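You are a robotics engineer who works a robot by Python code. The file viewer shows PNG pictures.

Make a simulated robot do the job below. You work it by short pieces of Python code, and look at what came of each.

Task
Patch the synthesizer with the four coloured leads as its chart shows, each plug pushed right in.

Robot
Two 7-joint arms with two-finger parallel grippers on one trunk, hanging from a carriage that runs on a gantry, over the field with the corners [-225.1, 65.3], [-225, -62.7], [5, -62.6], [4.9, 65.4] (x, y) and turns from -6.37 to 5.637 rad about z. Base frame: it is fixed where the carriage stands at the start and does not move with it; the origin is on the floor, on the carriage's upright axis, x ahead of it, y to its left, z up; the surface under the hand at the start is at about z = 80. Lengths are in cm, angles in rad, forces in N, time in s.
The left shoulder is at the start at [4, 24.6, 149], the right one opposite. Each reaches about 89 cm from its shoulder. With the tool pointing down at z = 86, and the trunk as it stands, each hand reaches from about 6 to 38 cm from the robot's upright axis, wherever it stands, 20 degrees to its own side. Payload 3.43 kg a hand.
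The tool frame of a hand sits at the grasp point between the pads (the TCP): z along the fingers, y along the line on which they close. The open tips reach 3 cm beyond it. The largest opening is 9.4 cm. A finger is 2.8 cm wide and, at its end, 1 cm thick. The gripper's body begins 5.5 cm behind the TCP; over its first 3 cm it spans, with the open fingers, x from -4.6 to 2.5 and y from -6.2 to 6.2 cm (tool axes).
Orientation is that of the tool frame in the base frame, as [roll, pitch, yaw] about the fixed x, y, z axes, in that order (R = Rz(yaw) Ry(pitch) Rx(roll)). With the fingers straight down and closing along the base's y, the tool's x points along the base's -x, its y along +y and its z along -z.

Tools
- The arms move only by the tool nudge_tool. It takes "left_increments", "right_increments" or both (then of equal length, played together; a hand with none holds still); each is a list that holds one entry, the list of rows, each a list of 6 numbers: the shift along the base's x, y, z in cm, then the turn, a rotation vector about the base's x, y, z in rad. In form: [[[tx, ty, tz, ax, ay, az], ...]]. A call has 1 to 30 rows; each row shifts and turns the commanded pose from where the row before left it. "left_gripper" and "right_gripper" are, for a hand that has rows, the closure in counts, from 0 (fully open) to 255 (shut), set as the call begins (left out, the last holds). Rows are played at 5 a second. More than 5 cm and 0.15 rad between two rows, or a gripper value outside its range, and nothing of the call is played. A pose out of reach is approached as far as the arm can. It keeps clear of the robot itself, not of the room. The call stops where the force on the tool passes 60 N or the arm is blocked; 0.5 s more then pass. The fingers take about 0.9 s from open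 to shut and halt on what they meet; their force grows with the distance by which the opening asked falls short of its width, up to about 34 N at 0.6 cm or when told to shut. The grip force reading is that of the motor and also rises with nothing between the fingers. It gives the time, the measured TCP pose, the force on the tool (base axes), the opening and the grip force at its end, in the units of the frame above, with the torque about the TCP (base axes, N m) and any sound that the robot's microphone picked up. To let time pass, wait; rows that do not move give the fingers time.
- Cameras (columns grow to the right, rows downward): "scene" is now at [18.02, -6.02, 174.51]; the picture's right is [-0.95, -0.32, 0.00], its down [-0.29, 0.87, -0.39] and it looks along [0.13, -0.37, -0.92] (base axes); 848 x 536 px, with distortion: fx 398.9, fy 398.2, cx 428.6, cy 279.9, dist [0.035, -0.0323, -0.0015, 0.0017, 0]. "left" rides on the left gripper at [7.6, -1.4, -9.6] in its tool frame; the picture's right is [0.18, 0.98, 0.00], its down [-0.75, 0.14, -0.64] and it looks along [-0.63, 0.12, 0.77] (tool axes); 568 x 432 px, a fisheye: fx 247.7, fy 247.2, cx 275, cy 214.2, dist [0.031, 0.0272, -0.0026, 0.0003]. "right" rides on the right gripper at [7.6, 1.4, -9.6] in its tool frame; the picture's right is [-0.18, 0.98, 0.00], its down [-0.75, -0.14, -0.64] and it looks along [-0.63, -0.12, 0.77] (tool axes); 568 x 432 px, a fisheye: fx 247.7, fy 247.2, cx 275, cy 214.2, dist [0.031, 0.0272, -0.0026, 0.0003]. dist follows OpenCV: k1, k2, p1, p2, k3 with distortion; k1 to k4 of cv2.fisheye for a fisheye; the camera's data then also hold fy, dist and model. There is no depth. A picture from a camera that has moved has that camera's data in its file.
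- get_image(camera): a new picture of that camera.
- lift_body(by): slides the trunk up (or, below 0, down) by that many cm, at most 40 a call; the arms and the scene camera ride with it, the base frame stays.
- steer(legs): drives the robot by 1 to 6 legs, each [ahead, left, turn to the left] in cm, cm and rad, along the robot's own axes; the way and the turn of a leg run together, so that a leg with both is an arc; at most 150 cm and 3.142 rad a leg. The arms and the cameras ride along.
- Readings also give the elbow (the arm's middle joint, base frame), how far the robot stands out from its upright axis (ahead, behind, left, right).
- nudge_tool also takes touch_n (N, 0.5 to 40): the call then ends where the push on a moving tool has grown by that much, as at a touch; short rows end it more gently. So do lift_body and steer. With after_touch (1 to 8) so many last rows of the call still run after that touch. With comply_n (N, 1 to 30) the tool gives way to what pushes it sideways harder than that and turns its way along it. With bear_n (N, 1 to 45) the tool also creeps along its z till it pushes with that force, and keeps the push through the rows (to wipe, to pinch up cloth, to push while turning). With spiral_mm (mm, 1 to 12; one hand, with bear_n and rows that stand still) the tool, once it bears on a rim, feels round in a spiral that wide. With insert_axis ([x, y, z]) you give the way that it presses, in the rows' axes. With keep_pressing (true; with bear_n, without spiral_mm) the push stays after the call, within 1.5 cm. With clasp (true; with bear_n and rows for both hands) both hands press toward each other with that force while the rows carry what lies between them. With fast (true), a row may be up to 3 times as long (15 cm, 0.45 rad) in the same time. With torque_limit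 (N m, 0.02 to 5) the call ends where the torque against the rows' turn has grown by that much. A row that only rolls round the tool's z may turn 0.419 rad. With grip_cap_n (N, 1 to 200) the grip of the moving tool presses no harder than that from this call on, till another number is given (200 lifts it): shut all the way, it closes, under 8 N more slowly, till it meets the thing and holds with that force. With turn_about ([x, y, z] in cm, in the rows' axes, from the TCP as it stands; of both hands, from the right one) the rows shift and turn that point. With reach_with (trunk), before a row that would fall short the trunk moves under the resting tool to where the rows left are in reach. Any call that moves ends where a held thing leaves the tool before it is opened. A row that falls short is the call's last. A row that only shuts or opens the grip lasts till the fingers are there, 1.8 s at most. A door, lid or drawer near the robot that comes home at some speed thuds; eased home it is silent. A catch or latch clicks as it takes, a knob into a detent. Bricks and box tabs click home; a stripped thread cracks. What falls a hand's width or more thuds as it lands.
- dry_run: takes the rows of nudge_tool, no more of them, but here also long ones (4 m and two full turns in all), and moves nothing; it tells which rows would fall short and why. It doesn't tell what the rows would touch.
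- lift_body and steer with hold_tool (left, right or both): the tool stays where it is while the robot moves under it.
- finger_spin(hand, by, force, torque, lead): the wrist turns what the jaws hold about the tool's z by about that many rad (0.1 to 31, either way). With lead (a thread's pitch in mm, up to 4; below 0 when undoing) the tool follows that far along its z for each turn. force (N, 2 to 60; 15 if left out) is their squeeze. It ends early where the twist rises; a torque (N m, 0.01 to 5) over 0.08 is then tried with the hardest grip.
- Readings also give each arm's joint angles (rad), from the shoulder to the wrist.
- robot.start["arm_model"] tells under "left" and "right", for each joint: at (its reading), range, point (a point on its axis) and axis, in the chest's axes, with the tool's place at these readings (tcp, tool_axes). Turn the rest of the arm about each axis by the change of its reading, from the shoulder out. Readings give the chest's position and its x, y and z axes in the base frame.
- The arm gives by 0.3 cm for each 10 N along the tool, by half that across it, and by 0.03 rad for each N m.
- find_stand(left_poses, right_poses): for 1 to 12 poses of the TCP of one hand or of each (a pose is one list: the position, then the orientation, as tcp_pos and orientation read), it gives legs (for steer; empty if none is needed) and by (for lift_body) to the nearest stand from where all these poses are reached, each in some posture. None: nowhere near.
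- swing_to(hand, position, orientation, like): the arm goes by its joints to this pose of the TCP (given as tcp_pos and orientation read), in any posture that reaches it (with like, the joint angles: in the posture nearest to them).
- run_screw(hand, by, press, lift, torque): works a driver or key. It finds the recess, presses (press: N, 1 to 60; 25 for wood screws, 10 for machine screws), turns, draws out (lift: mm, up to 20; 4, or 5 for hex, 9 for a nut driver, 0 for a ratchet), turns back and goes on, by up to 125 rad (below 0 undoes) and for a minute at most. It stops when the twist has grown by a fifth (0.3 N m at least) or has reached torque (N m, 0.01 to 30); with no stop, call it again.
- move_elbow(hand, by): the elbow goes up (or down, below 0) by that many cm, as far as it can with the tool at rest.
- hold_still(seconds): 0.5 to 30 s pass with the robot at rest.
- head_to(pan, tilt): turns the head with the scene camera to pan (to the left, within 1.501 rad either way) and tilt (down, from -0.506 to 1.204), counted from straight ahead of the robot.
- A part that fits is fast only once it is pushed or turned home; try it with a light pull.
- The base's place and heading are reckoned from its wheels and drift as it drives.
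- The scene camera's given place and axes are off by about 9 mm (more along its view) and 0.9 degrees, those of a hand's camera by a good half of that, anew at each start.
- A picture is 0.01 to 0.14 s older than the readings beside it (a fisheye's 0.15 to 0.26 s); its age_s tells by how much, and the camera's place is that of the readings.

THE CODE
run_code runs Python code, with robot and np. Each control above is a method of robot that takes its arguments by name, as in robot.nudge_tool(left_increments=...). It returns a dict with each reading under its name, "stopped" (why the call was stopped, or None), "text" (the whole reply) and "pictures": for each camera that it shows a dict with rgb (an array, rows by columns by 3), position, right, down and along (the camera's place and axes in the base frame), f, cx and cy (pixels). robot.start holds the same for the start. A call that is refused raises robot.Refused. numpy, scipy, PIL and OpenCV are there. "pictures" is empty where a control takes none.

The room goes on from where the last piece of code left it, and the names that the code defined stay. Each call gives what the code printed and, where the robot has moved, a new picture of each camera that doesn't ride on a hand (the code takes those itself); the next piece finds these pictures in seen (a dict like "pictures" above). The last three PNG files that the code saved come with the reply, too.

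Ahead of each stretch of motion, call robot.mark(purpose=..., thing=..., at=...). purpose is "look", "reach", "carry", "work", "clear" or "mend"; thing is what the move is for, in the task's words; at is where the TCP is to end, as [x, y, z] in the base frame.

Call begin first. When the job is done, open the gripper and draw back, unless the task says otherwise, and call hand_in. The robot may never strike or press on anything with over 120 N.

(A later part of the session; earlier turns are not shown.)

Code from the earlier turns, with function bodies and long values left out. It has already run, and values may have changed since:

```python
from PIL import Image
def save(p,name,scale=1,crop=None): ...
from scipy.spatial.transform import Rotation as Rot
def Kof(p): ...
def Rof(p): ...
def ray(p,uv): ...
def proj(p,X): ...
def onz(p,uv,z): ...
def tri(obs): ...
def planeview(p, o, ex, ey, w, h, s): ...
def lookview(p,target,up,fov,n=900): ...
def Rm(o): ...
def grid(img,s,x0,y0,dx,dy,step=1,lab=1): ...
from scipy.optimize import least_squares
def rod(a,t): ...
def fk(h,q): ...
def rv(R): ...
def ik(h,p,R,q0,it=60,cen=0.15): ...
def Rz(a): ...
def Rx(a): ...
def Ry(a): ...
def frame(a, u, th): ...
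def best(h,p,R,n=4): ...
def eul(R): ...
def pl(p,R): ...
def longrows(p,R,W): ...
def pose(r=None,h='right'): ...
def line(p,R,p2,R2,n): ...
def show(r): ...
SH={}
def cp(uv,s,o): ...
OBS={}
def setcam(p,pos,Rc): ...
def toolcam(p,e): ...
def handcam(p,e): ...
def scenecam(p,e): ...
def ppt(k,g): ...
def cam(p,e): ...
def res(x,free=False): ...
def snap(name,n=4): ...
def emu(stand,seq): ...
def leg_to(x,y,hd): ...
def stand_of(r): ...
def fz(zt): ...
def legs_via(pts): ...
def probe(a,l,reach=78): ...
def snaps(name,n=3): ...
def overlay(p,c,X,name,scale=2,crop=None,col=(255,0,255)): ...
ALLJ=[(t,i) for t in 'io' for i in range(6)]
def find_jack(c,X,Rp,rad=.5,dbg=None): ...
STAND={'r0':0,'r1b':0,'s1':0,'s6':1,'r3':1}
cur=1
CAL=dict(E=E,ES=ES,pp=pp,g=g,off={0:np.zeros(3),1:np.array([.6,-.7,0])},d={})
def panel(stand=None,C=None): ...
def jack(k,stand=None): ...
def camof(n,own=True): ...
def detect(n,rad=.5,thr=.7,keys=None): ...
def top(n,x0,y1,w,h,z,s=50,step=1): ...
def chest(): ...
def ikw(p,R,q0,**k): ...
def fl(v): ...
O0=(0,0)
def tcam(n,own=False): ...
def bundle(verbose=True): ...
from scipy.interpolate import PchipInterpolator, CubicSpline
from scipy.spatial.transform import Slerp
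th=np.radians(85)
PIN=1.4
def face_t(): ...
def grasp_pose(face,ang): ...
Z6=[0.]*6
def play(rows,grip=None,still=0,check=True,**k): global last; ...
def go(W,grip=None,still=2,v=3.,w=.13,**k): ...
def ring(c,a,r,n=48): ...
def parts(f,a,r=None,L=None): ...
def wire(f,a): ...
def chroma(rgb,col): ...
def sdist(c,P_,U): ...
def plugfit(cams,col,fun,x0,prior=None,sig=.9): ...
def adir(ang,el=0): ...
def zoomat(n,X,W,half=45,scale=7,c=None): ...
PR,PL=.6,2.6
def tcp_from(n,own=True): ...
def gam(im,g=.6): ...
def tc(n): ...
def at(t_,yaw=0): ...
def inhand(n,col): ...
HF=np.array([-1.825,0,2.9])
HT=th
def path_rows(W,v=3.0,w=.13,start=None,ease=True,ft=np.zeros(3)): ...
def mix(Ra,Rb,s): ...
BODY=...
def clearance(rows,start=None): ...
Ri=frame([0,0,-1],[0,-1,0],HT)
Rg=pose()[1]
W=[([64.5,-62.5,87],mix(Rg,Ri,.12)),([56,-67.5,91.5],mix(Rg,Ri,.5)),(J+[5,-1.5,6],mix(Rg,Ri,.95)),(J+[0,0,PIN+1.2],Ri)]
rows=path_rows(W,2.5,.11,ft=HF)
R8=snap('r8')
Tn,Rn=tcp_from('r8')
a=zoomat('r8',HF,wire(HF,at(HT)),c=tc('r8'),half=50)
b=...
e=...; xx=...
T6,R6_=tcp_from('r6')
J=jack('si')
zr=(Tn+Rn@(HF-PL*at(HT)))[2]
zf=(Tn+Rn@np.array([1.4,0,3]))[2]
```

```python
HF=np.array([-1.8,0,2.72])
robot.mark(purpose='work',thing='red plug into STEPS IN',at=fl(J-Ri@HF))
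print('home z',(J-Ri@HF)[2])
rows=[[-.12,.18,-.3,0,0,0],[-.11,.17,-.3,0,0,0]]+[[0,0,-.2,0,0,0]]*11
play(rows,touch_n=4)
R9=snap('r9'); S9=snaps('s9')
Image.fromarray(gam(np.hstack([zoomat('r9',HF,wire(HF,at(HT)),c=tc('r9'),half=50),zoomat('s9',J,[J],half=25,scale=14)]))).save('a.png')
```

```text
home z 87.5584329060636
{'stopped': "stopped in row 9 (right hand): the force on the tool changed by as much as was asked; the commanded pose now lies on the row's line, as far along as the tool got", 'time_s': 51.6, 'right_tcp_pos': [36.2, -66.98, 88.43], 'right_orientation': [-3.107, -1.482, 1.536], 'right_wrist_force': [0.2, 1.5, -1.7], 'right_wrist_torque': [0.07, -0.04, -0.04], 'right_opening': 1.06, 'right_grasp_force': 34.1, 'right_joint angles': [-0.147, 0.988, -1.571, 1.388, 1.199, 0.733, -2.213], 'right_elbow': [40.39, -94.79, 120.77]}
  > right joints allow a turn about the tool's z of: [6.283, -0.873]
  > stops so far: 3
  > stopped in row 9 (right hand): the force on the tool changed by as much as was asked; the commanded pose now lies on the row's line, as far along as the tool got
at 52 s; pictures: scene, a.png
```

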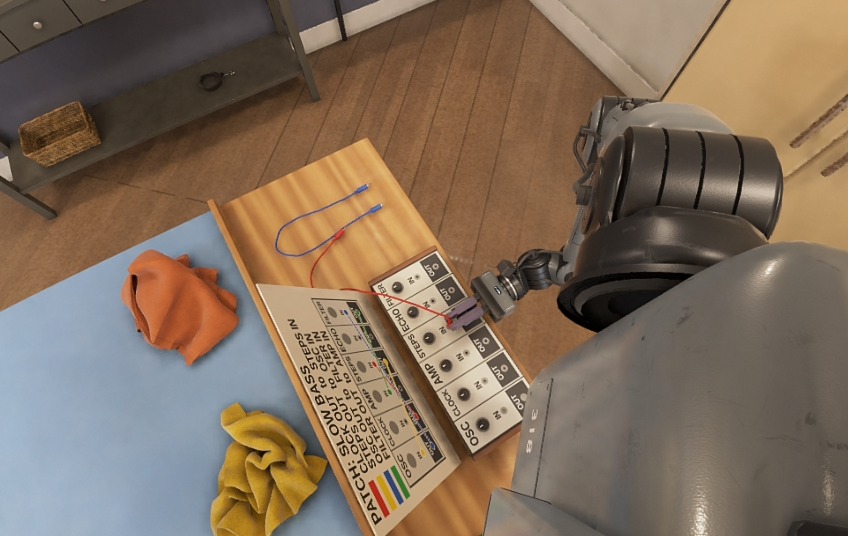

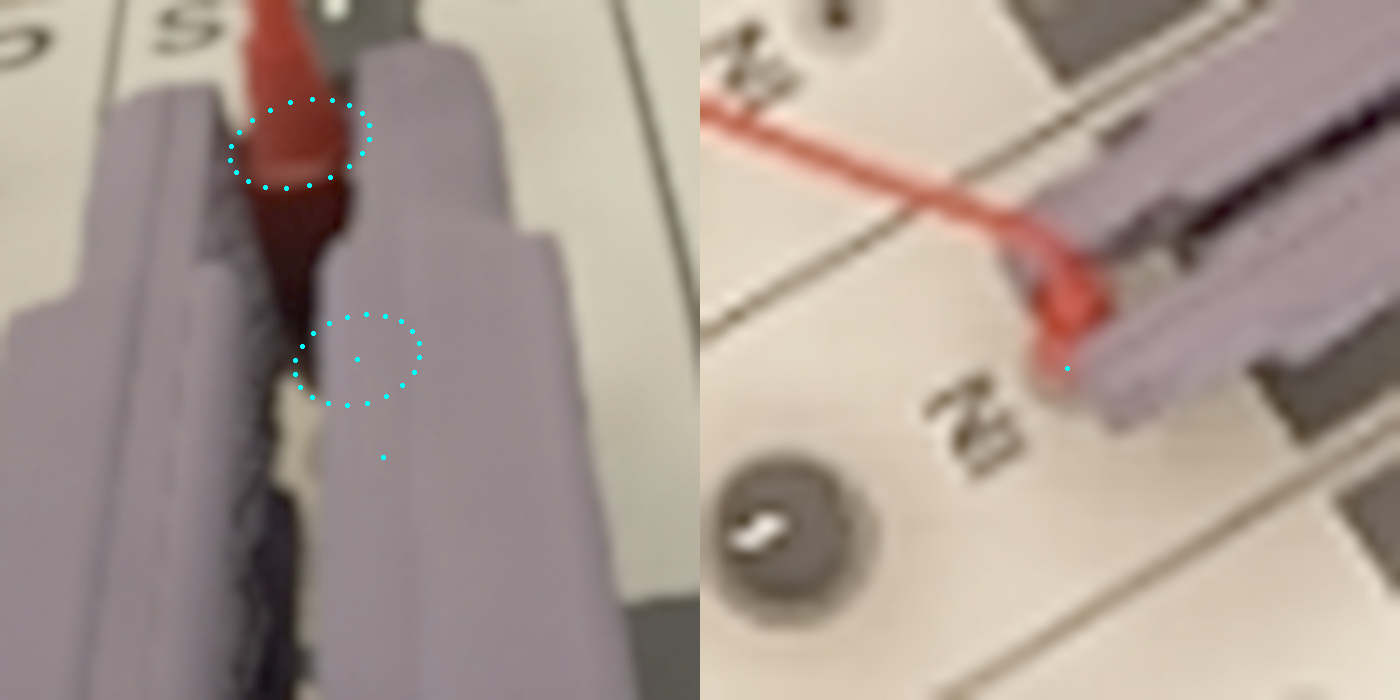

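```python
play([[0,0,-.15,0,0,0]]*8,touch_n=18,still=2)
R10=snap('r10'); S10=snaps('s10')
def pnp(n,keys=None,rad=.6):
    # camera pose relative to the panel, from this picture alone (weak prior)
    OBS[n]={}; detect(n,rad,.8,keys); o=OBS.pop(n); POBS[n]=o
    X=np.array([jack(k,STAND[n]) for k in o]); U=np.array(list(o.values())); E_=CAL['ES'] if n[0]=='s' else CAL['E']
    s=least_squares(lambda d:np.r_[(proj(cam(SH[n],E_+d),X)-U).ravel()/.3,d[:3]/.15,d[3:]/.003],np.zeros(6),loss='soft_l1',f_scale=2,x_scale='jac')
    CAL['d'][n]=s.x; return s.x,np.abs(s.fun[:-6]).max()*.3
POBS={}
NB=[('i',0),('i',1),('i',2),('i',4),('i',5),('o',0),('o',1),('o',5)]
for n in ('r9','r10'):
    print(pnp(n,NB)); Tn,Rn=tcp_from(n); print('face - jack',Tn+Rn@HF-J,'jack in tool',Rn.T@(J-Tn))
Image.fromarray(gam(np.hstack([zoomat('r10',HF,wire(HF,at(HT)),c=tc('r10'),half=50),zoomat('s10',J,[J],half=25,scale=14)]))).save('a.png')
```

```text
{'stopped': None, 'time_s': 53.9, 'right_tcp_pos': [36.34, -66.92, 87.84], 'right_orientation': [-3.106, -1.489, 1.538], 'right_wrist_force': [-0.4, 1.7, 9.7], 'right_wrist_torque': [0.3, 0.05, 0.01], 'right_opening': 1.06, 'right_grasp_force': 34.2, 'right_joint angles': [-0.157, 0.953, -1.55, 1.332, 1.215, 0.756, -2.183], 'right_elbow': [39.87, -94.37, 120.02]}
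  > right joints allow a turn about the tool's z of: [6.283, -0.873]
  > stops so far: 3
r9 i0 0.92(0.04,0.03) i1 0.95(0.03,0.01) i2 0.94(0.01,0.04) i4 0.96(-0.04,0.03) i5 0.91(-0.06,0.00) o0 0.88(0.05,0.03) o1 0.95(0.03,0.03) o5 0.95(-0.05,0.04)
(array([ 0.   ,  0.009, -0.071, -0.   ,  0.001, -0.   ]), np.float64(0.1706310071836299))
face - jack [-0.003  0.165  1.05 ] jack in tool [-2.861  0.007  2.649]
r10 i0 0.92(-0.03,0.12) i1 0.97(-0.04,0.10) i2 0.95(-0.04,0.11) i4 0.96(-0.08,0.07) i5 0.94(-0.12,0.04) o0 0.89(-0.04,0.12) o1 0.93(-0.04,0.11) o5 0.95(-0.10,0.08)
(array([ 0.047,  0.049, -0.113, -0.   ,  0.   , -0.001]), np.float64(0.16406436289676665))
face - jack [-0.01   0.163  0.295] jack in tool [-2.108  0.01   2.582]
at 54 s; pictures: scene, a.png
```

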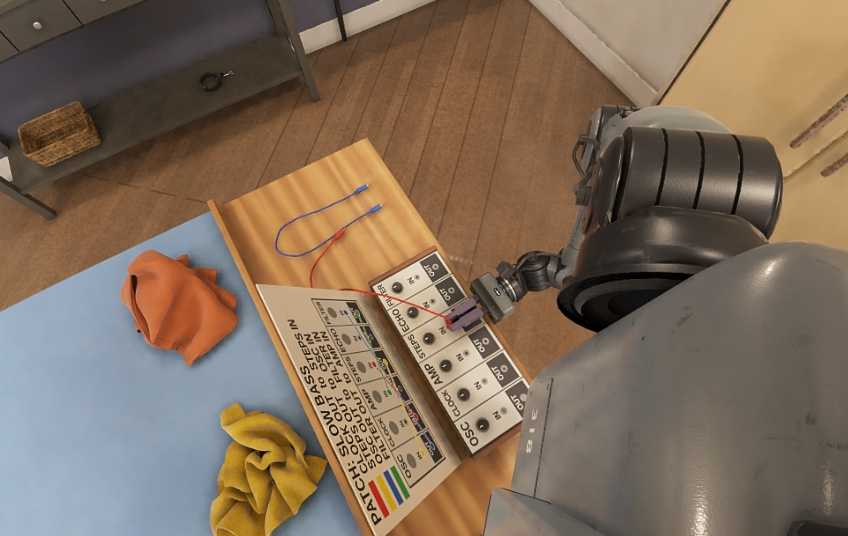

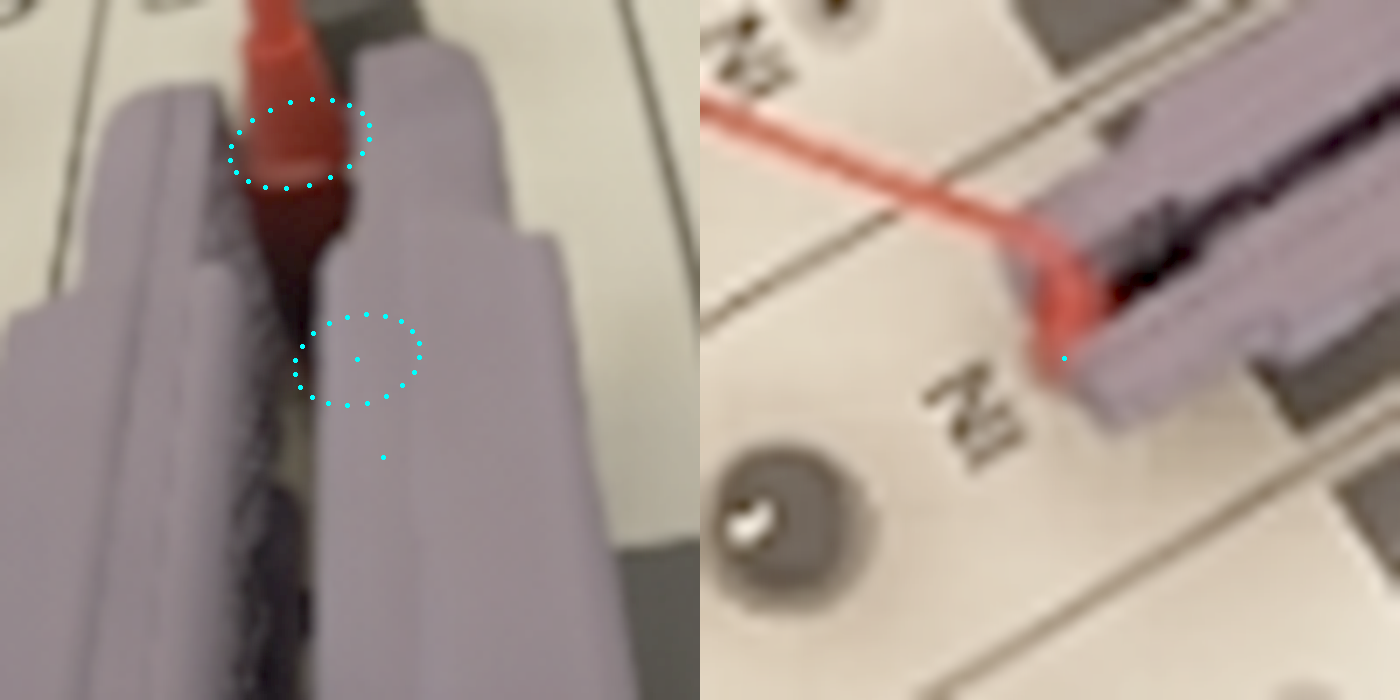

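```python
play([[0,0,-.12,0,0,0]]*6,touch_n=13,still=2)
def look_in(n,J):
    snap('r'+n); snaps('s'+n)
    print(pnp('r'+n,NB)); Tn,Rn=tcp_from('r'+n); print('face - jack',Tn+Rn@HF-J,'jack in tool',Rn.T@(J-Tn),'axis',Rn@at(HT))
    Image.fromarray(gam(np.hstack([zoomat('r'+n,np.array([-1.8,0,2.72]),wire(HF,at(HT)),c=tc('r'+n),half=50),zoomat('s'+n,J,[J],half=25,scale=14)]))).save('a.png')
look_in('11',J)
```

```text
{'stopped': "stopped in row 7 (right hand): the force on the tool changed by as much as was asked; the commanded pose now lies on the row's line, as far along as the tool got", 'time_s': 55.8, 'right_tcp_pos': [36.26, -66.98, 87.28], 'right_orientation': [-3.084, -1.502, 1.516], 'right_wrist_force': [-0.7, 1.2, 0.7], 'right_wrist_torque': [0.08, 0.03, -0.03], 'right_opening': 1.06, 'right_grasp_force': 33.9, 'right_joint angles': [-0.168, 0.929, -1.531, 1.292, 1.225, 0.777, -2.159], 'right_elbow': [39.34, -93.83, 119.13]}
  > right joints allow a turn about the tool's z of: [6.283, -0.873]
  > heard: snap
  > stops so far: 3
  > stopped in row 7 (right hand): the force on the tool changed by as much as was asked; the commanded pose now lies on the row's line, as far along as the tool got
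r11 i0 0.93(-0.07,0.02) i1 0.96(-0.06,0.02) i2 0.95(-0.01,0.03) i4 0.95(0.07,0.03) i5 0.95(0.12,0.03) o0 0.88(-0.07,-0.01) o1 0.92(-0.04,-0.02) o5 0.96(0.13,0.01)
(array([-0.028,  0.024,  0.089,  0.   , -0.   ,  0.   ]), np.float64(0.12068274957945846))
face - jack [-0.01   0.159 -0.158] jack in tool [-1.653  0.008  2.551] axis [-0.004  0.016 -1.   ]
at 56 s; pictures: scene, a.png
```

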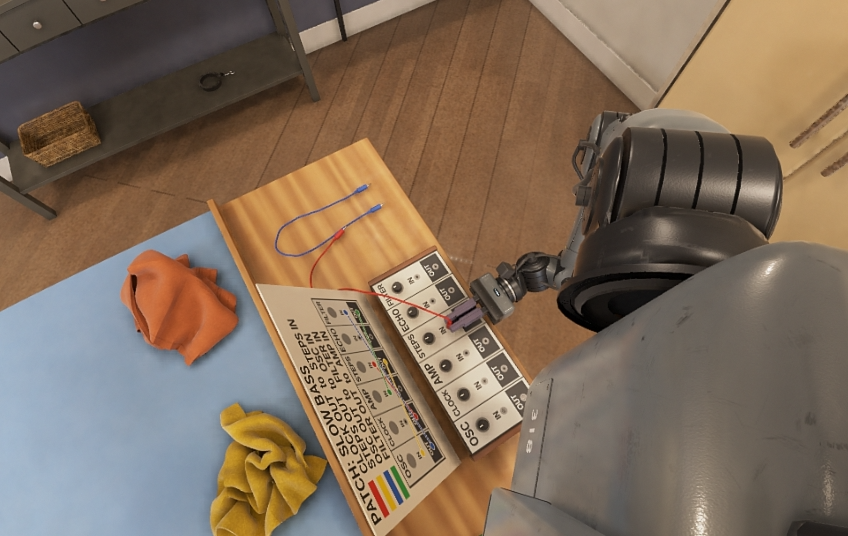

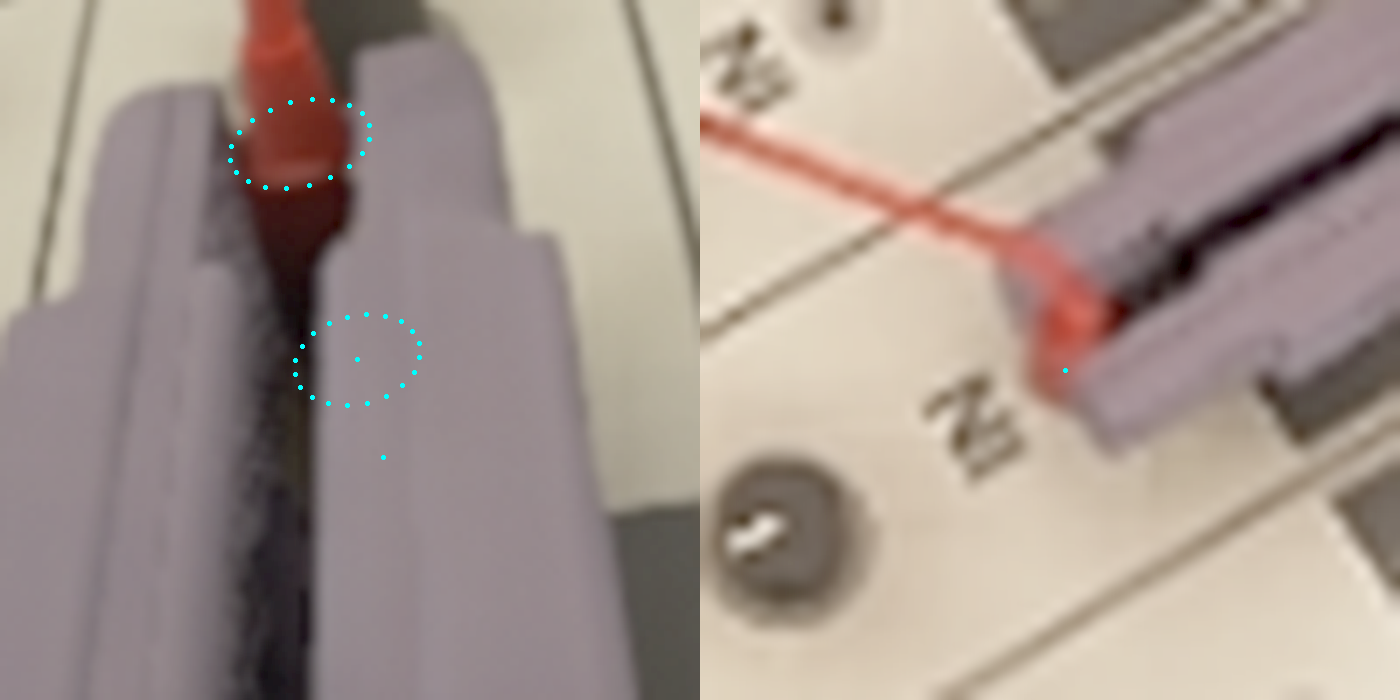

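```python
play([[0,0,.09,0,0,0]]*2,still=3)
Image.fromarray(top('s11',54,-42,30,28,80.6,32)).save('a.png')
```

```text
{'stopped': None, 'time_s': 56.9, 'right_tcp_pos': [36.25, -66.96, 87.32], 'right_orientation': [-3.096, -1.495, 1.527], 'right_wrist_force': [1.5, -0.1, -9.5], 'right_wrist_torque': [-0.2, -0.04, 0.01], 'right_opening': 1.06, 'right_grasp_force': 34.3, 'right_joint angles': [-0.162, 0.937, -1.538, 1.304, 1.216, 0.768, -2.169], 'right_elbow': [39.31, -94.47, 119.77]}
  > right joints allow a turn about the tool's z of: [6.283, -0.873]
  > stops so far: 3
at 57 s; pictures: scene, a.png
```

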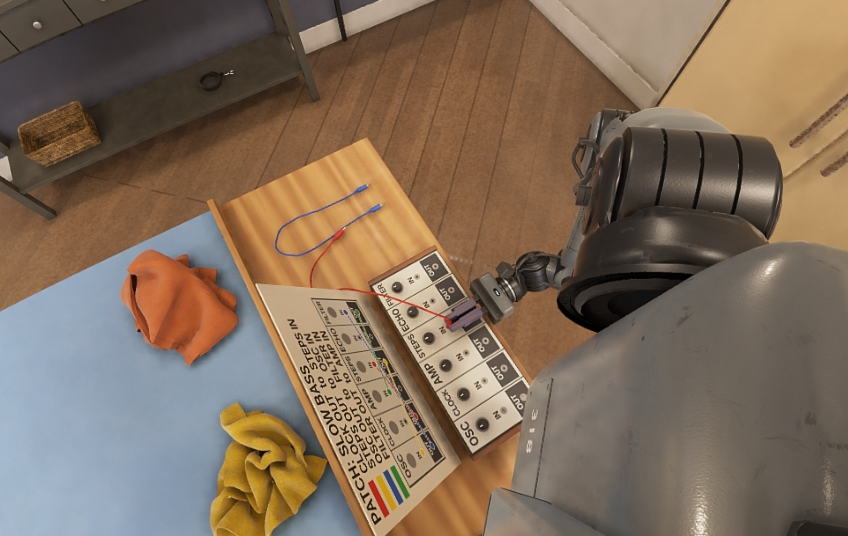

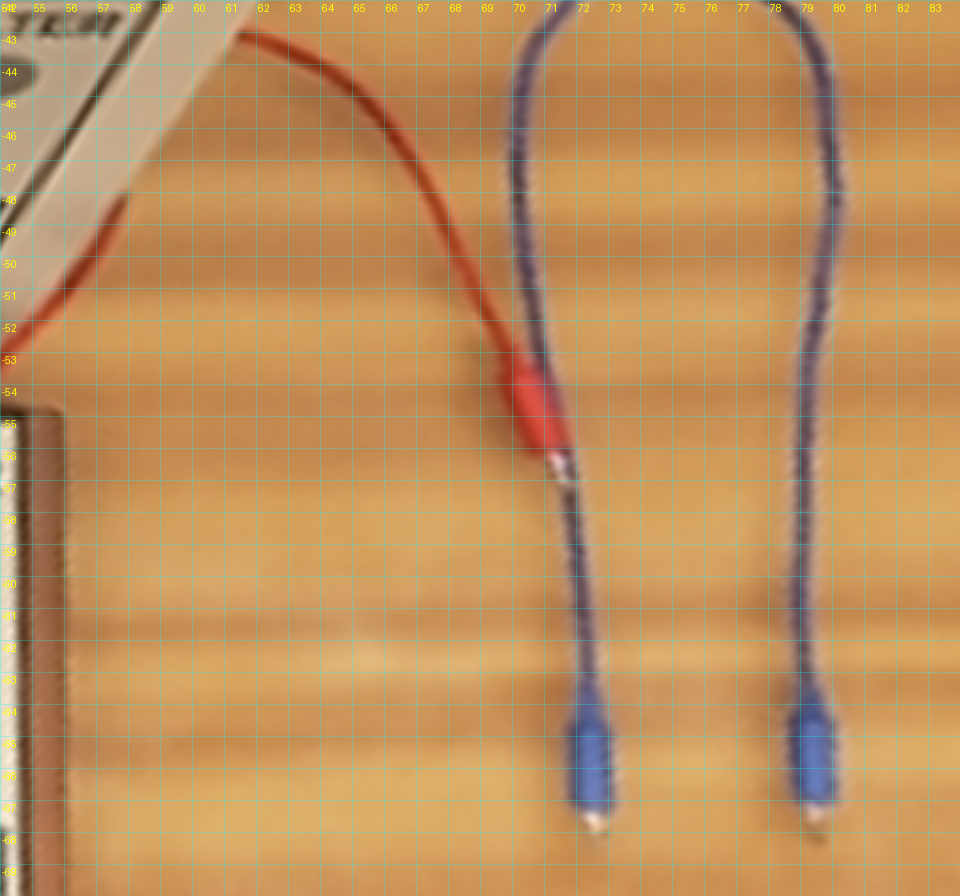

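```python
ZP=80.55; FT=np.array([-2.0,0,2.58])
def face_t(): return FT
def release(back=.18):
    p,R=pose(); robot.mark(purpose='clear',thing='plug in its jack',at=fl(p+[0,-3,1]))
    play([[0,0,-back,0,0,0],Z6,Z6],grip=175)
release()
p,R=pose(); pg,Rg=grasp_pose([71.2,-55.9,ZP],.42)
robot.mark(purpose='reach',thing='red lead, second plug',at=fl(pg))
W=[(p+[0,-2.5,.8],R),(p+[4,-5,7],mix(R,Rg,.08)),([56,-68,97],mix(R,Rg,.55)),(pg+[-1,-1,9],mix(R,Rg,.97)),(pg+[0,0,3.5],Rg)]
rows=path_rows(W,3,.12); print(len(rows),clearance(rows))
play(rows,still=2)
snap('r12'); snaps('s12'); STAND['r12']=cur; overlay(SH['r12'],camof('r12'),[jack(k) for k in ALLJ],'a.png',2.5)
```

```text
{'stopped': None, 'time_s': 57.8, 'right_tcp_pos': [36.15, -67.19, 87.34], 'right_orientation': [-3.046, -1.499, 1.478], 'right_wrist_force': [-0.3, -0.5, -0.1], 'right_wrist_torque': [0.01, -0.01, 0.02], 'right_opening': 2.93, 'right_grasp_force': 0.0, 'right_joint angles': [-0.169, 0.927, -1.527, 1.288, 1.227, 0.778, -2.155], 'right_elbow': [38.93, -94.07, 119.47]}
  > right joints allow a turn about the tool's z of: [6.283, -0.873]
  > stops so far: 3
20 [0.2, 1.6, 4.3, 6.3, 6.8, 7.1, 7.4, 7.6, 7.7, 7.8, 7.8, 8.3, 9.3, 10.5, 11.5, 12.5, 13.4, 13.8, 12.2, 11.3]
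{'stopped': None, 'time_s': 62.3, 'right_tcp_pos': [70.29, -53.73, 86.37], 'right_orientation': [-3.141, 0.09, 1.994], 'right_wrist_force': [-0.4, -0.1, 0.3], 'right_wrist_torque': [-0.01, 0.0, 0.03], 'right_opening': 2.93, 'right_grasp_force': 0.1, 'right_joint angles': [0.869, 0.705, -1.203, 0.899, -1.176, -0.4, -2.765], 'right_elbow': [53.77, -72.19, 124.97]}
  > right joints allow a turn about the tool's z of: [6.283, -0.873]
  > stops so far: 3
at 62 s; pictures: scene, a.png
```

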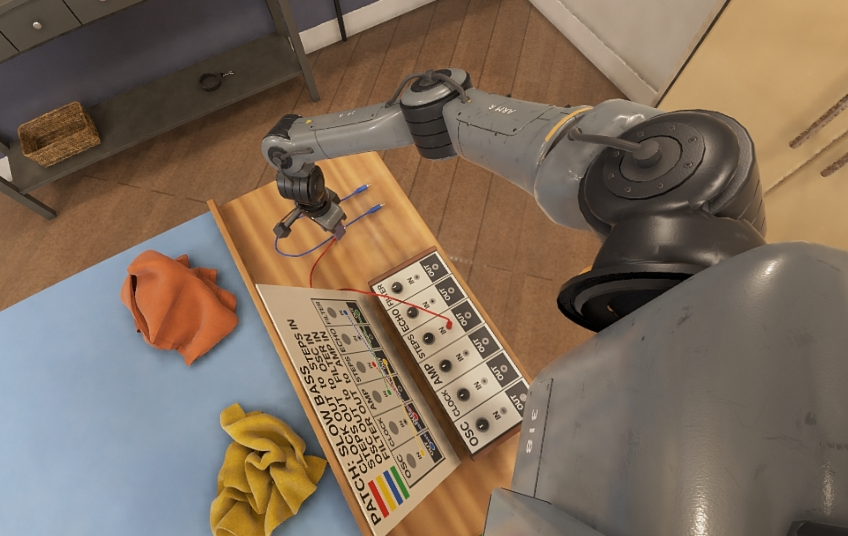

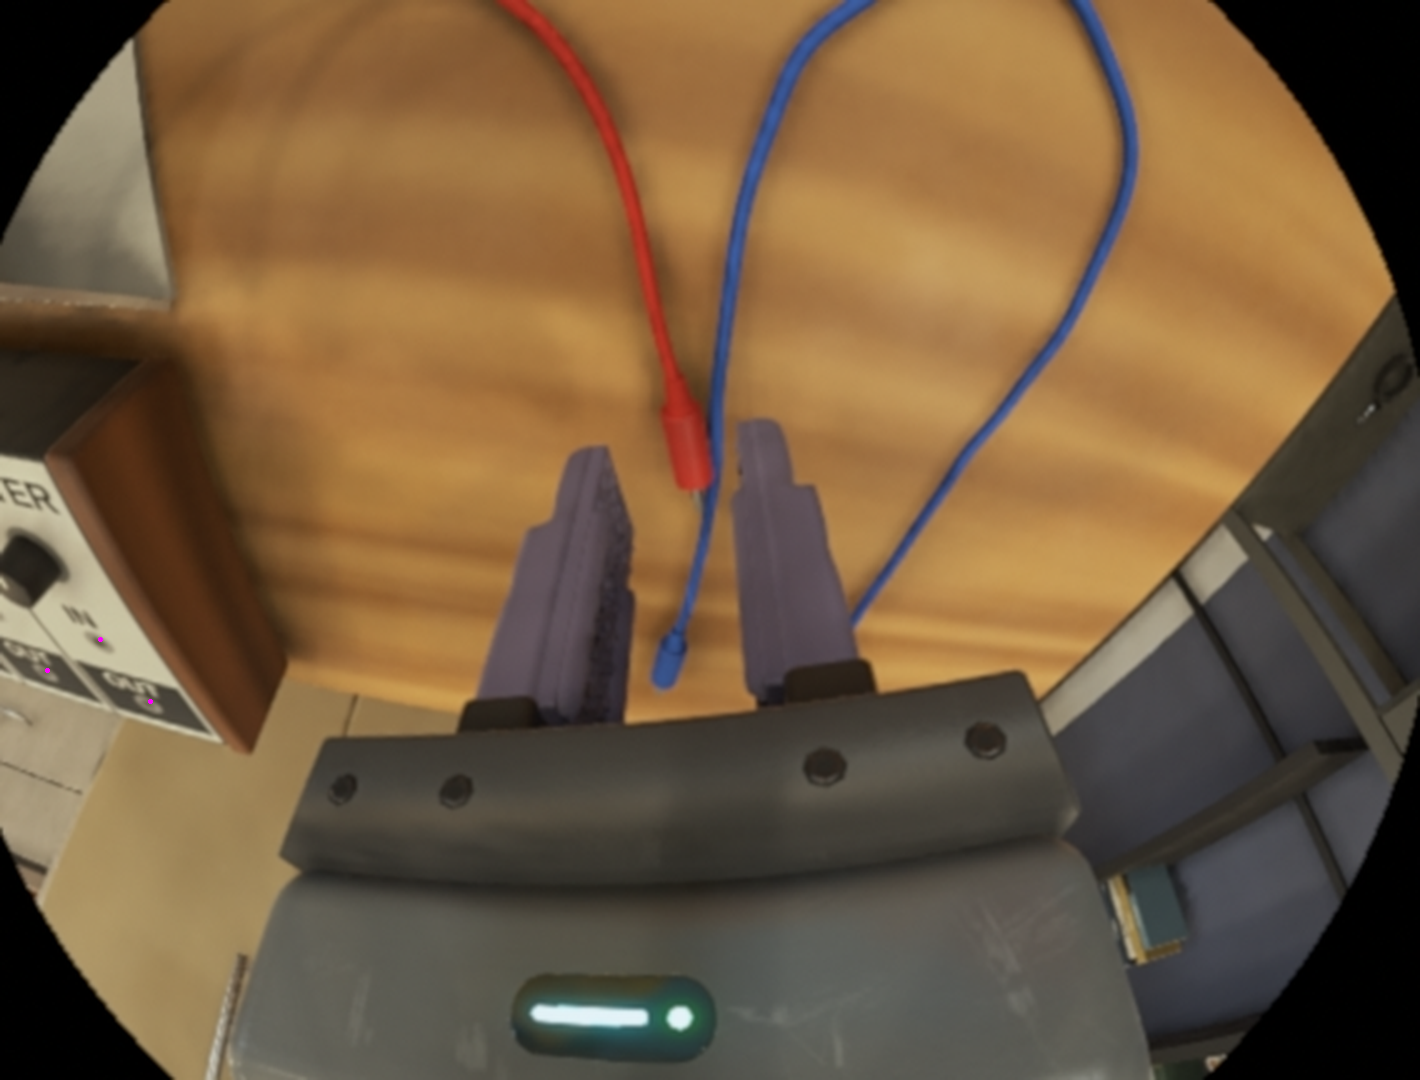

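```python
def ontable(n,col,x0,z=None):
    z=z or ZP; STAND[n]=cur
    x,e=plugfit([camof(n)],col,lambda x:parts(np.array([x[0],x[1],z]),adir(x[2]),.587,2.55),x0); print('plug',x,e)
    return np.array([x[0],x[1],z]),x[2]
ZP=80.65
f,ang=ontable('r12','red',[71.2,-55.9,.42])
pg,Rg=grasp_pose(f,ang); Tn,Rn=tcp_from('r12'); print(pg,Tn,pose()[0])
pg[:2]+=(pose()[0]-Tn)[:2]; pg[2]=83.17
yt=Rg[:,1]; print(yt)
go([(pg-.5*yt+[0,0,1.6],Rg),(pg-.5*yt+[0,0,.5],Rg)],v=1.2,still=0)
go([(pg-2.0*yt+[0,0,.5],Rg)],v=.6,grip=198)
snap('r13'); Image.fromarray(gam(zoomat('r13',FT,wire(FT,at(th)),c=tc('r13'),half=70))).save('a.png')
```

```text
plug [ 71.152 -56.161   0.367] 0.09793464787416799
[ 70.357 -54.091  83.046] [ 70.217 -53.731  86.453] [ 70.29 -53.73  86.37]
[0.933 0.359 0.   ]
{'stopped': None, 'time_s': 63.6, 'right_tcp_pos': [69.93, -54.23, 83.65], 'right_orientation': [-3.139, 0.09, 1.936], 'right_wrist_force': [0.3, -0.1, 0.7], 'right_wrist_torque': [0.01, -0.03, 0.0], 'right_opening': 2.93, 'right_grasp_force': 0.1, 'right_joint angles': [0.841, 0.661, -1.213, 0.808, -1.114, -0.382, -2.766], 'right_elbow': [52.91, -71.46, 123.68]}
  > right joints allow a turn about the tool's z of: [6.283, -0.873]
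  > stops so far: 3
{'stopped': None, 'time_s': 64.8, 'right_tcp_pos': [68.63, -54.74, 83.79], 'right_orientation': [3.136, 0.083, 1.936], 'right_wrist_force': [0.4, 0.3, -0.4], 'right_wrist_torque': [-0.01, 0.02, 0.01], 'right_opening': 2.14, 'right_grasp_force': 0.1, 'right_joint angles': [0.805, 0.716, -1.201, 0.929, -1.114, -0.405, -2.709], 'right_elbow': [53.29, -73.46, 123.52]}
  > right joints allow a turn about the tool's z of: [6.283, -0.873]
  > stops so far: 3
at 65 s; pictures: scene, a.png
```

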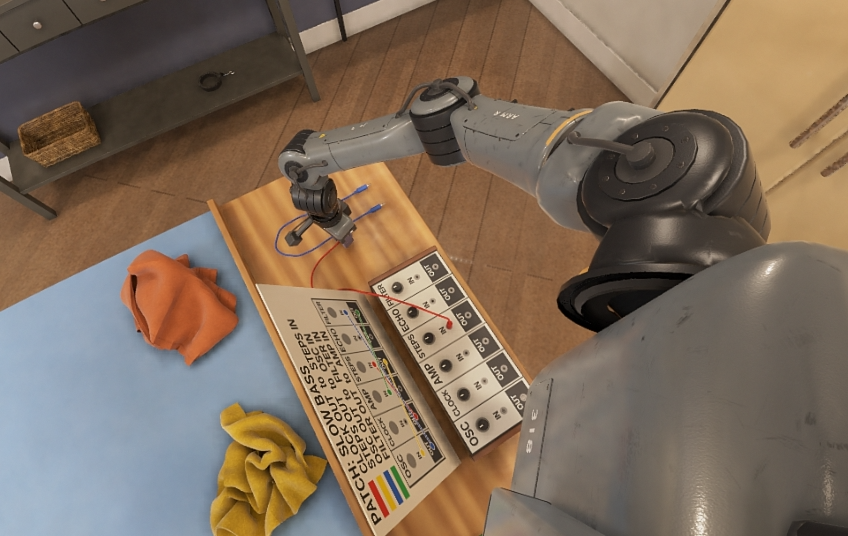

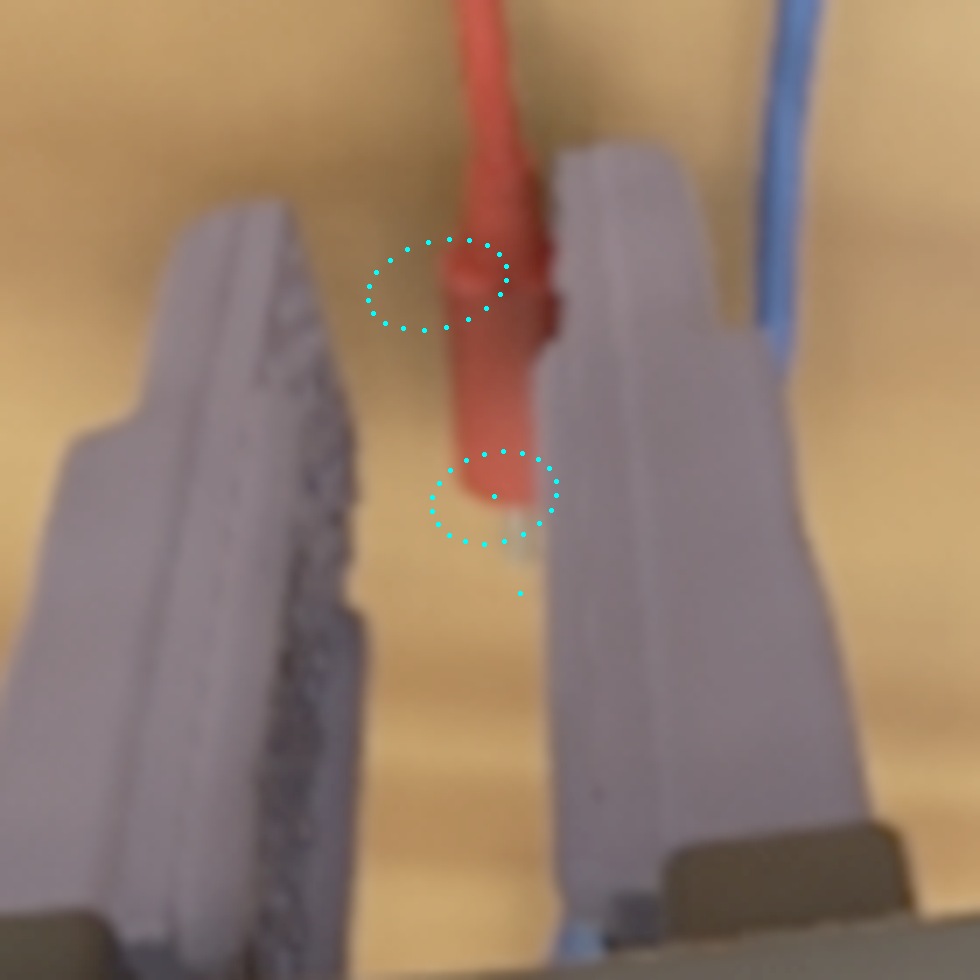

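```python
play([fl(np.r_[.12*yt+[0,0,-.1],0,0,-.05])]*2+[[0,0,-.12,0,0,0]]*6,touch_n=3,still=2)
snap('r14'); Image.fromarray(gam(zoomat('r14',FT,wire(FT,at(th)),c=tc('r14'),half=70))).save('a.png')
```

```text
{'stopped': "stopped in row 8 (right hand): the force on the tool changed by as much as was asked; the commanded pose now lies on the row's line, as far along as the tool got", 'time_s': 66.9, 'right_tcp_pos': [68.7, -54.75, 83.09], 'right_orientation': [3.14, 0.078, 1.84], 'right_wrist_force': [0.1, 0.2, 0.2], 'right_wrist_torque': [0.0, 0.03, 0.02], 'right_opening': 2.15, 'right_grasp_force': 0.2, 'right_joint angles': [0.799, 0.689, -1.185, 0.871, -1.108, -0.396, -2.655], 'right_elbow': [52.88, -72.58, 123.19]}
  > right joints allow a turn about the tool's z of: [6.283, -1.047]
  > stops so far: 3
  > stopped in row 8 (right hand): the force on the tool changed by as much as was asked; the commanded pose now lies on the row's line, as far along as the tool got
at 67 s; pictures: scene, a.png
```

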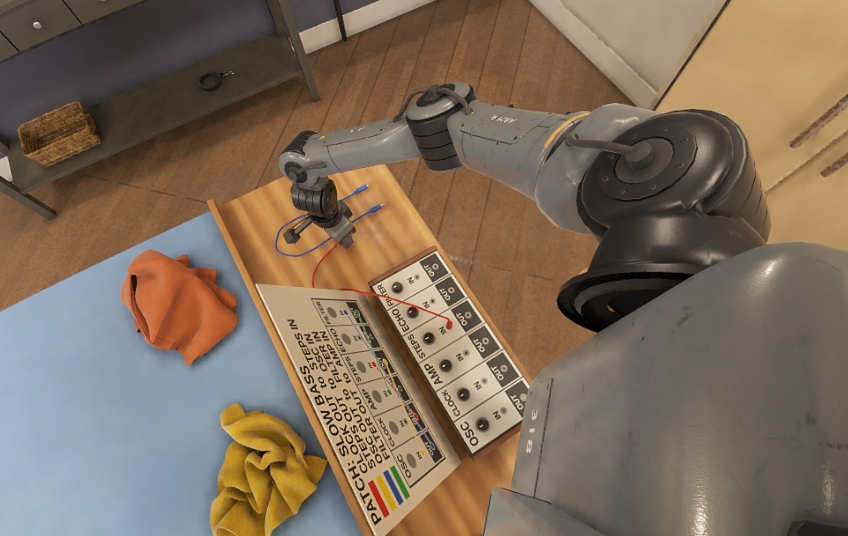

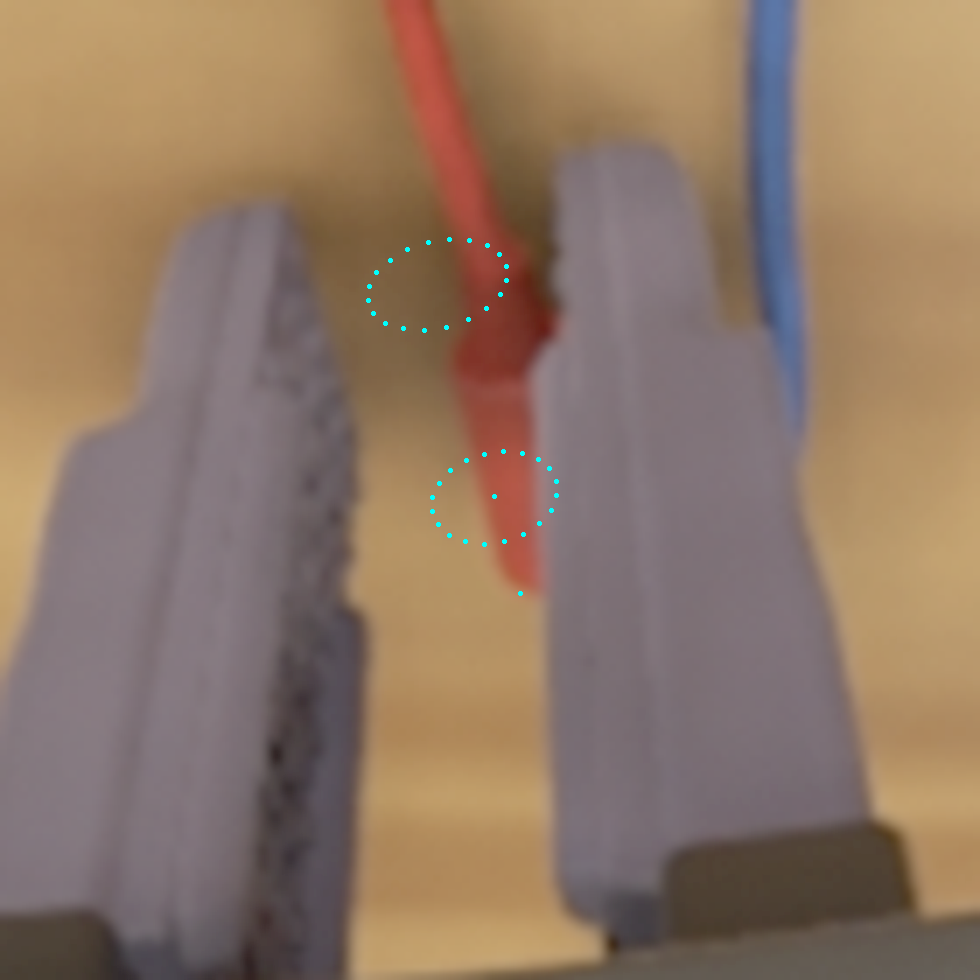

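```python
p,R=pose(); a_=R@at(th); a_[2]=0
play([fl((.55*a_+.3*R[:,1])/2+[0,0,.015])]*2,still=2)
snap('r15')
def handfit(n,col):
    # plug on the bench, tips at the bench: height from the hand's pose
    R=SH[n]['R']; t_=np.arccos(np.hypot(*R[:2,2])); 
    def f(x): return np.array([x[0],x[1],2.55+(1.4-x[0])/np.tan(t_)-3.05/np.tan(th)])
    x,e=plugfit([tc(n)],col,lambda x:parts(f(x),at(t_,x[2]),.587,2.55),[-2,0,0]); print('in hand',f(x),t_,x[2],e)
    return f(x),t_,x[2]
print(handfit('r6','red'))
f,HT,yw=handfit('r15','red'); HF=f*[1,0,1]
play([Z6],grip=255,still=2); snap('r16')
Image.fromarray(gam(np.hstack([zoomat('r15',FT,wire(f,at(HT,yw)),c=tc('r15'),half=50),zoomat('r16',FT,wire(HF,at(HT)),c=tc('r16'),half=50)]))).save('a.png')
```

```text
Traceback (most recent call last):
  File "code52", line 3, in <module>
    play([fl((.55*a_+.3*R[:,1])/2+[0,0,.015])]*2,still=2)
    ~~~~^^^^^^^^^^^^^^^^^^^^^^^^^^^^^^^^^^^^^^^^^^^^^^^^^
  File "code37", line 22, in play
    d=robot.dry_run(right_increments=[rows[:30]])['text']
      ~~~~~~~~~~~~~^^^^^^^^^^^^^^^^^^^^^^^^^^^^^^
Refused: a row must be a list of 6 entries
at 67 s; pictures: none, as the robot has not moved
```

```python
def row(d,w=(0,0,0)): return fl(np.r_[d,w])
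play([row((.55*a_+.3*R[:,1])/2+[0,0,.015])]*2,still=2)
snap('r15')
def handfit(n,col):
    R=SH[n]['R']; t_=np.arccos(np.hypot(*R[:2,2])); 
    def f(x): return np.array([x[0],x[1],2.55+(1.4-x[0])/np.tan(t_)-3.05/np.tan(th)])
    x,e=plugfit([tc(n)],col,lambda x:parts(f(x),at(t_,x[2]),.587,2.55),[-2,0,0]); print('in hand',f(x),t_,x[2],e)
    return f(x),t_,x[2]
print(handfit('r6','red'))
f,HT,yw=handfit('r15','red'); HF=f*[1,0,1]
play([Z6],grip=255,still=2); snap('r16')
Image.fromarray(gam(np.hstack([zoomat('r15',FT,wire(f,at(HT,yw)),c=tc('r15'),half=50),zoomat('r16',FT,wire(HF,at(HT)),c=tc('r16'),half=50)]))).save('a.png')
```

```text
{'stopped': None, 'time_s': 67.8, 'right_tcp_pos': [69.25, -55.26, 83.01], 'right_orientation': [3.14, 0.078, 1.84], 'right_wrist_force': [0.6, 0.6, 0.3], 'right_wrist_torque': [0.0, -0.03, 0.0], 'right_opening': 2.16, 'right_grasp_force': 0.0, 'right_joint angles': [0.806, 0.689, -1.189, 0.85, -1.105, -0.386, -2.672], 'right_elbow': [52.96, -72.57, 123.33]}
  > right joints allow a turn about the tool's z of: [6.283, -1.047]
  > stops so far: 3
in hand [-1.606  0.085  2.551] 1.4817821153194748 0.0016408934055356214 0.08903009235107025
(array([-1.606,  0.085,  2.551]), np.float64(1.4817821153194748), np.float64(0.0016408934055356214))
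in hand [-1.941 -0.176  2.544] 1.4927801015641515 -0.18945285573151868 0.34372456037262006
{'stopped': None, 'time_s': 69.0, 'right_tcp_pos': [69.25, -55.26, 83.01], 'right_orientation': [3.138, 0.078, 1.84], 'right_wrist_force': [0.3, -0.4, -0.1], 'right_wrist_torque': [-0.01, 0.01, -0.07], 'right_opening': 1.04, 'right_grasp_force': 33.7, 'right_joint angles': [0.806, 0.689, -1.189, 0.85, -1.105, -0.386, -2.672], 'right_elbow': [52.96, -72.57, 123.33]}
  > right joints allow a turn about the tool's z of: [6.283, -1.047]
  > stops so far: 3
at 69 s; pictures: scene, a.png
```

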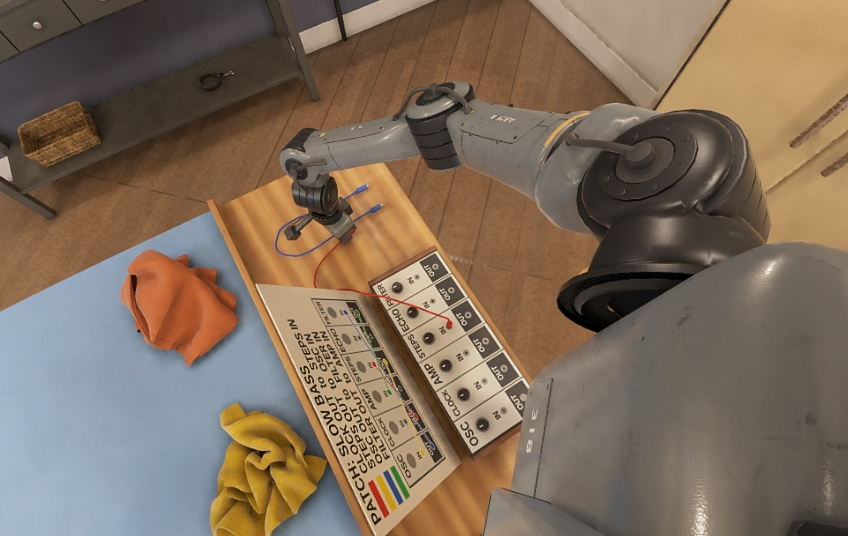

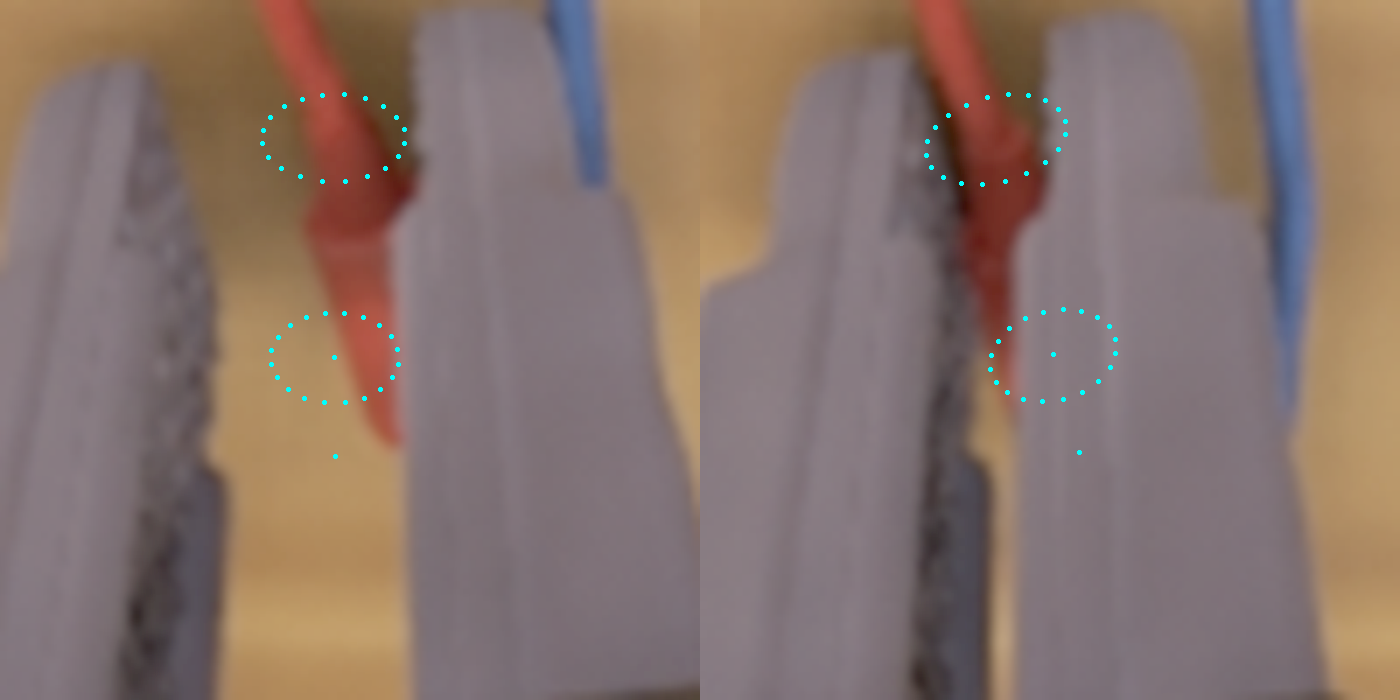

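```python
HF=np.array([-2.7,0,2.61]); HT=1.4928
Ri=frame([0,0,-1],[0,-1,0],HT); J=jack('co'); Rg=pose()[1]; print(J)
W=[([68,-58.5,88],mix(Rg,Ri,.12)),([57,-62.5,95],mix(Rg,Ri,.55)),([42,-61.5,97],mix(Rg,Ri,.85)),([27,-61.5,96],mix(Rg,Ri,.97)),([22,-65.5,93],Ri),(J+[0,0,PIN+1.0],Ri)]
rows=path_rows(W,2.8,.11,ft=HF); print(len(rows),clearance(rows))
robot.mark(purpose='carry',thing='red plug to CLOCK OUT',at=fl(J-Ri@HF))
play(rows,still=2)
look_in('17',J); overlay(SH['r17'],camof('r17'),[jack(k) for k in ALLJ],'b.png',2.5)
```

```text
[ 23.03  -69.467  85.544]
26 [9.4, 10.9, 11.8, 11.3, 10.9, 10.4, 9.9, 9.6, 9.4, 8.9, 8.9, 9.4, 9.9, 10.2, 10.4, 10.4, 10.4, 10.2, 10.0, 9.7, 9.1, 7.8, 6.4, 5.5, 4.5, 3.3]
{'stopped': None, 'time_s': 74.9, 'right_tcp_pos': [22.99, -71.89, 91.03], 'right_orientation': [-3.124, -1.486, 1.556], 'right_wrist_force': [0.3, -0.1, -0.1], 'right_wrist_torque': [0.0, -0.01, -0.03], 'right_opening': 1.04, 'right_grasp_force': 34.3, 'right_joint angles': [-0.506, 0.939, -1.414, 1.517, 1.134, 0.852, -2.532], 'right_elbow': [34.47, -99.11, 121.99]}
  > right joints allow a turn about the tool's z of: [6.283, -0.524]
  > stops so far: 3
r17 i0 0.97(-0.00,0.06) i1 0.15(-0.34,-0.40) i2 0.96(0.00,0.05) i4 0.97(-0.03,0.01) i5 0.97(-0.04,-0.01) o0 0.92(-0.01,0.06) o1 0.18(0.11,-0.18) o5 0.95(-0.04,0.00)
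(array([ 0.   ,  0.03 , -0.03 , -0.   ,  0.   , -0.001]), np.float64(0.09268781147426353))
face - jack [-0.128  0.004  2.605] jack in tool [-5.296  0.128  2.832] axis [ 0.    -0.009 -1.   ]
at 75 s; pictures: scene, a.png, b.png
```

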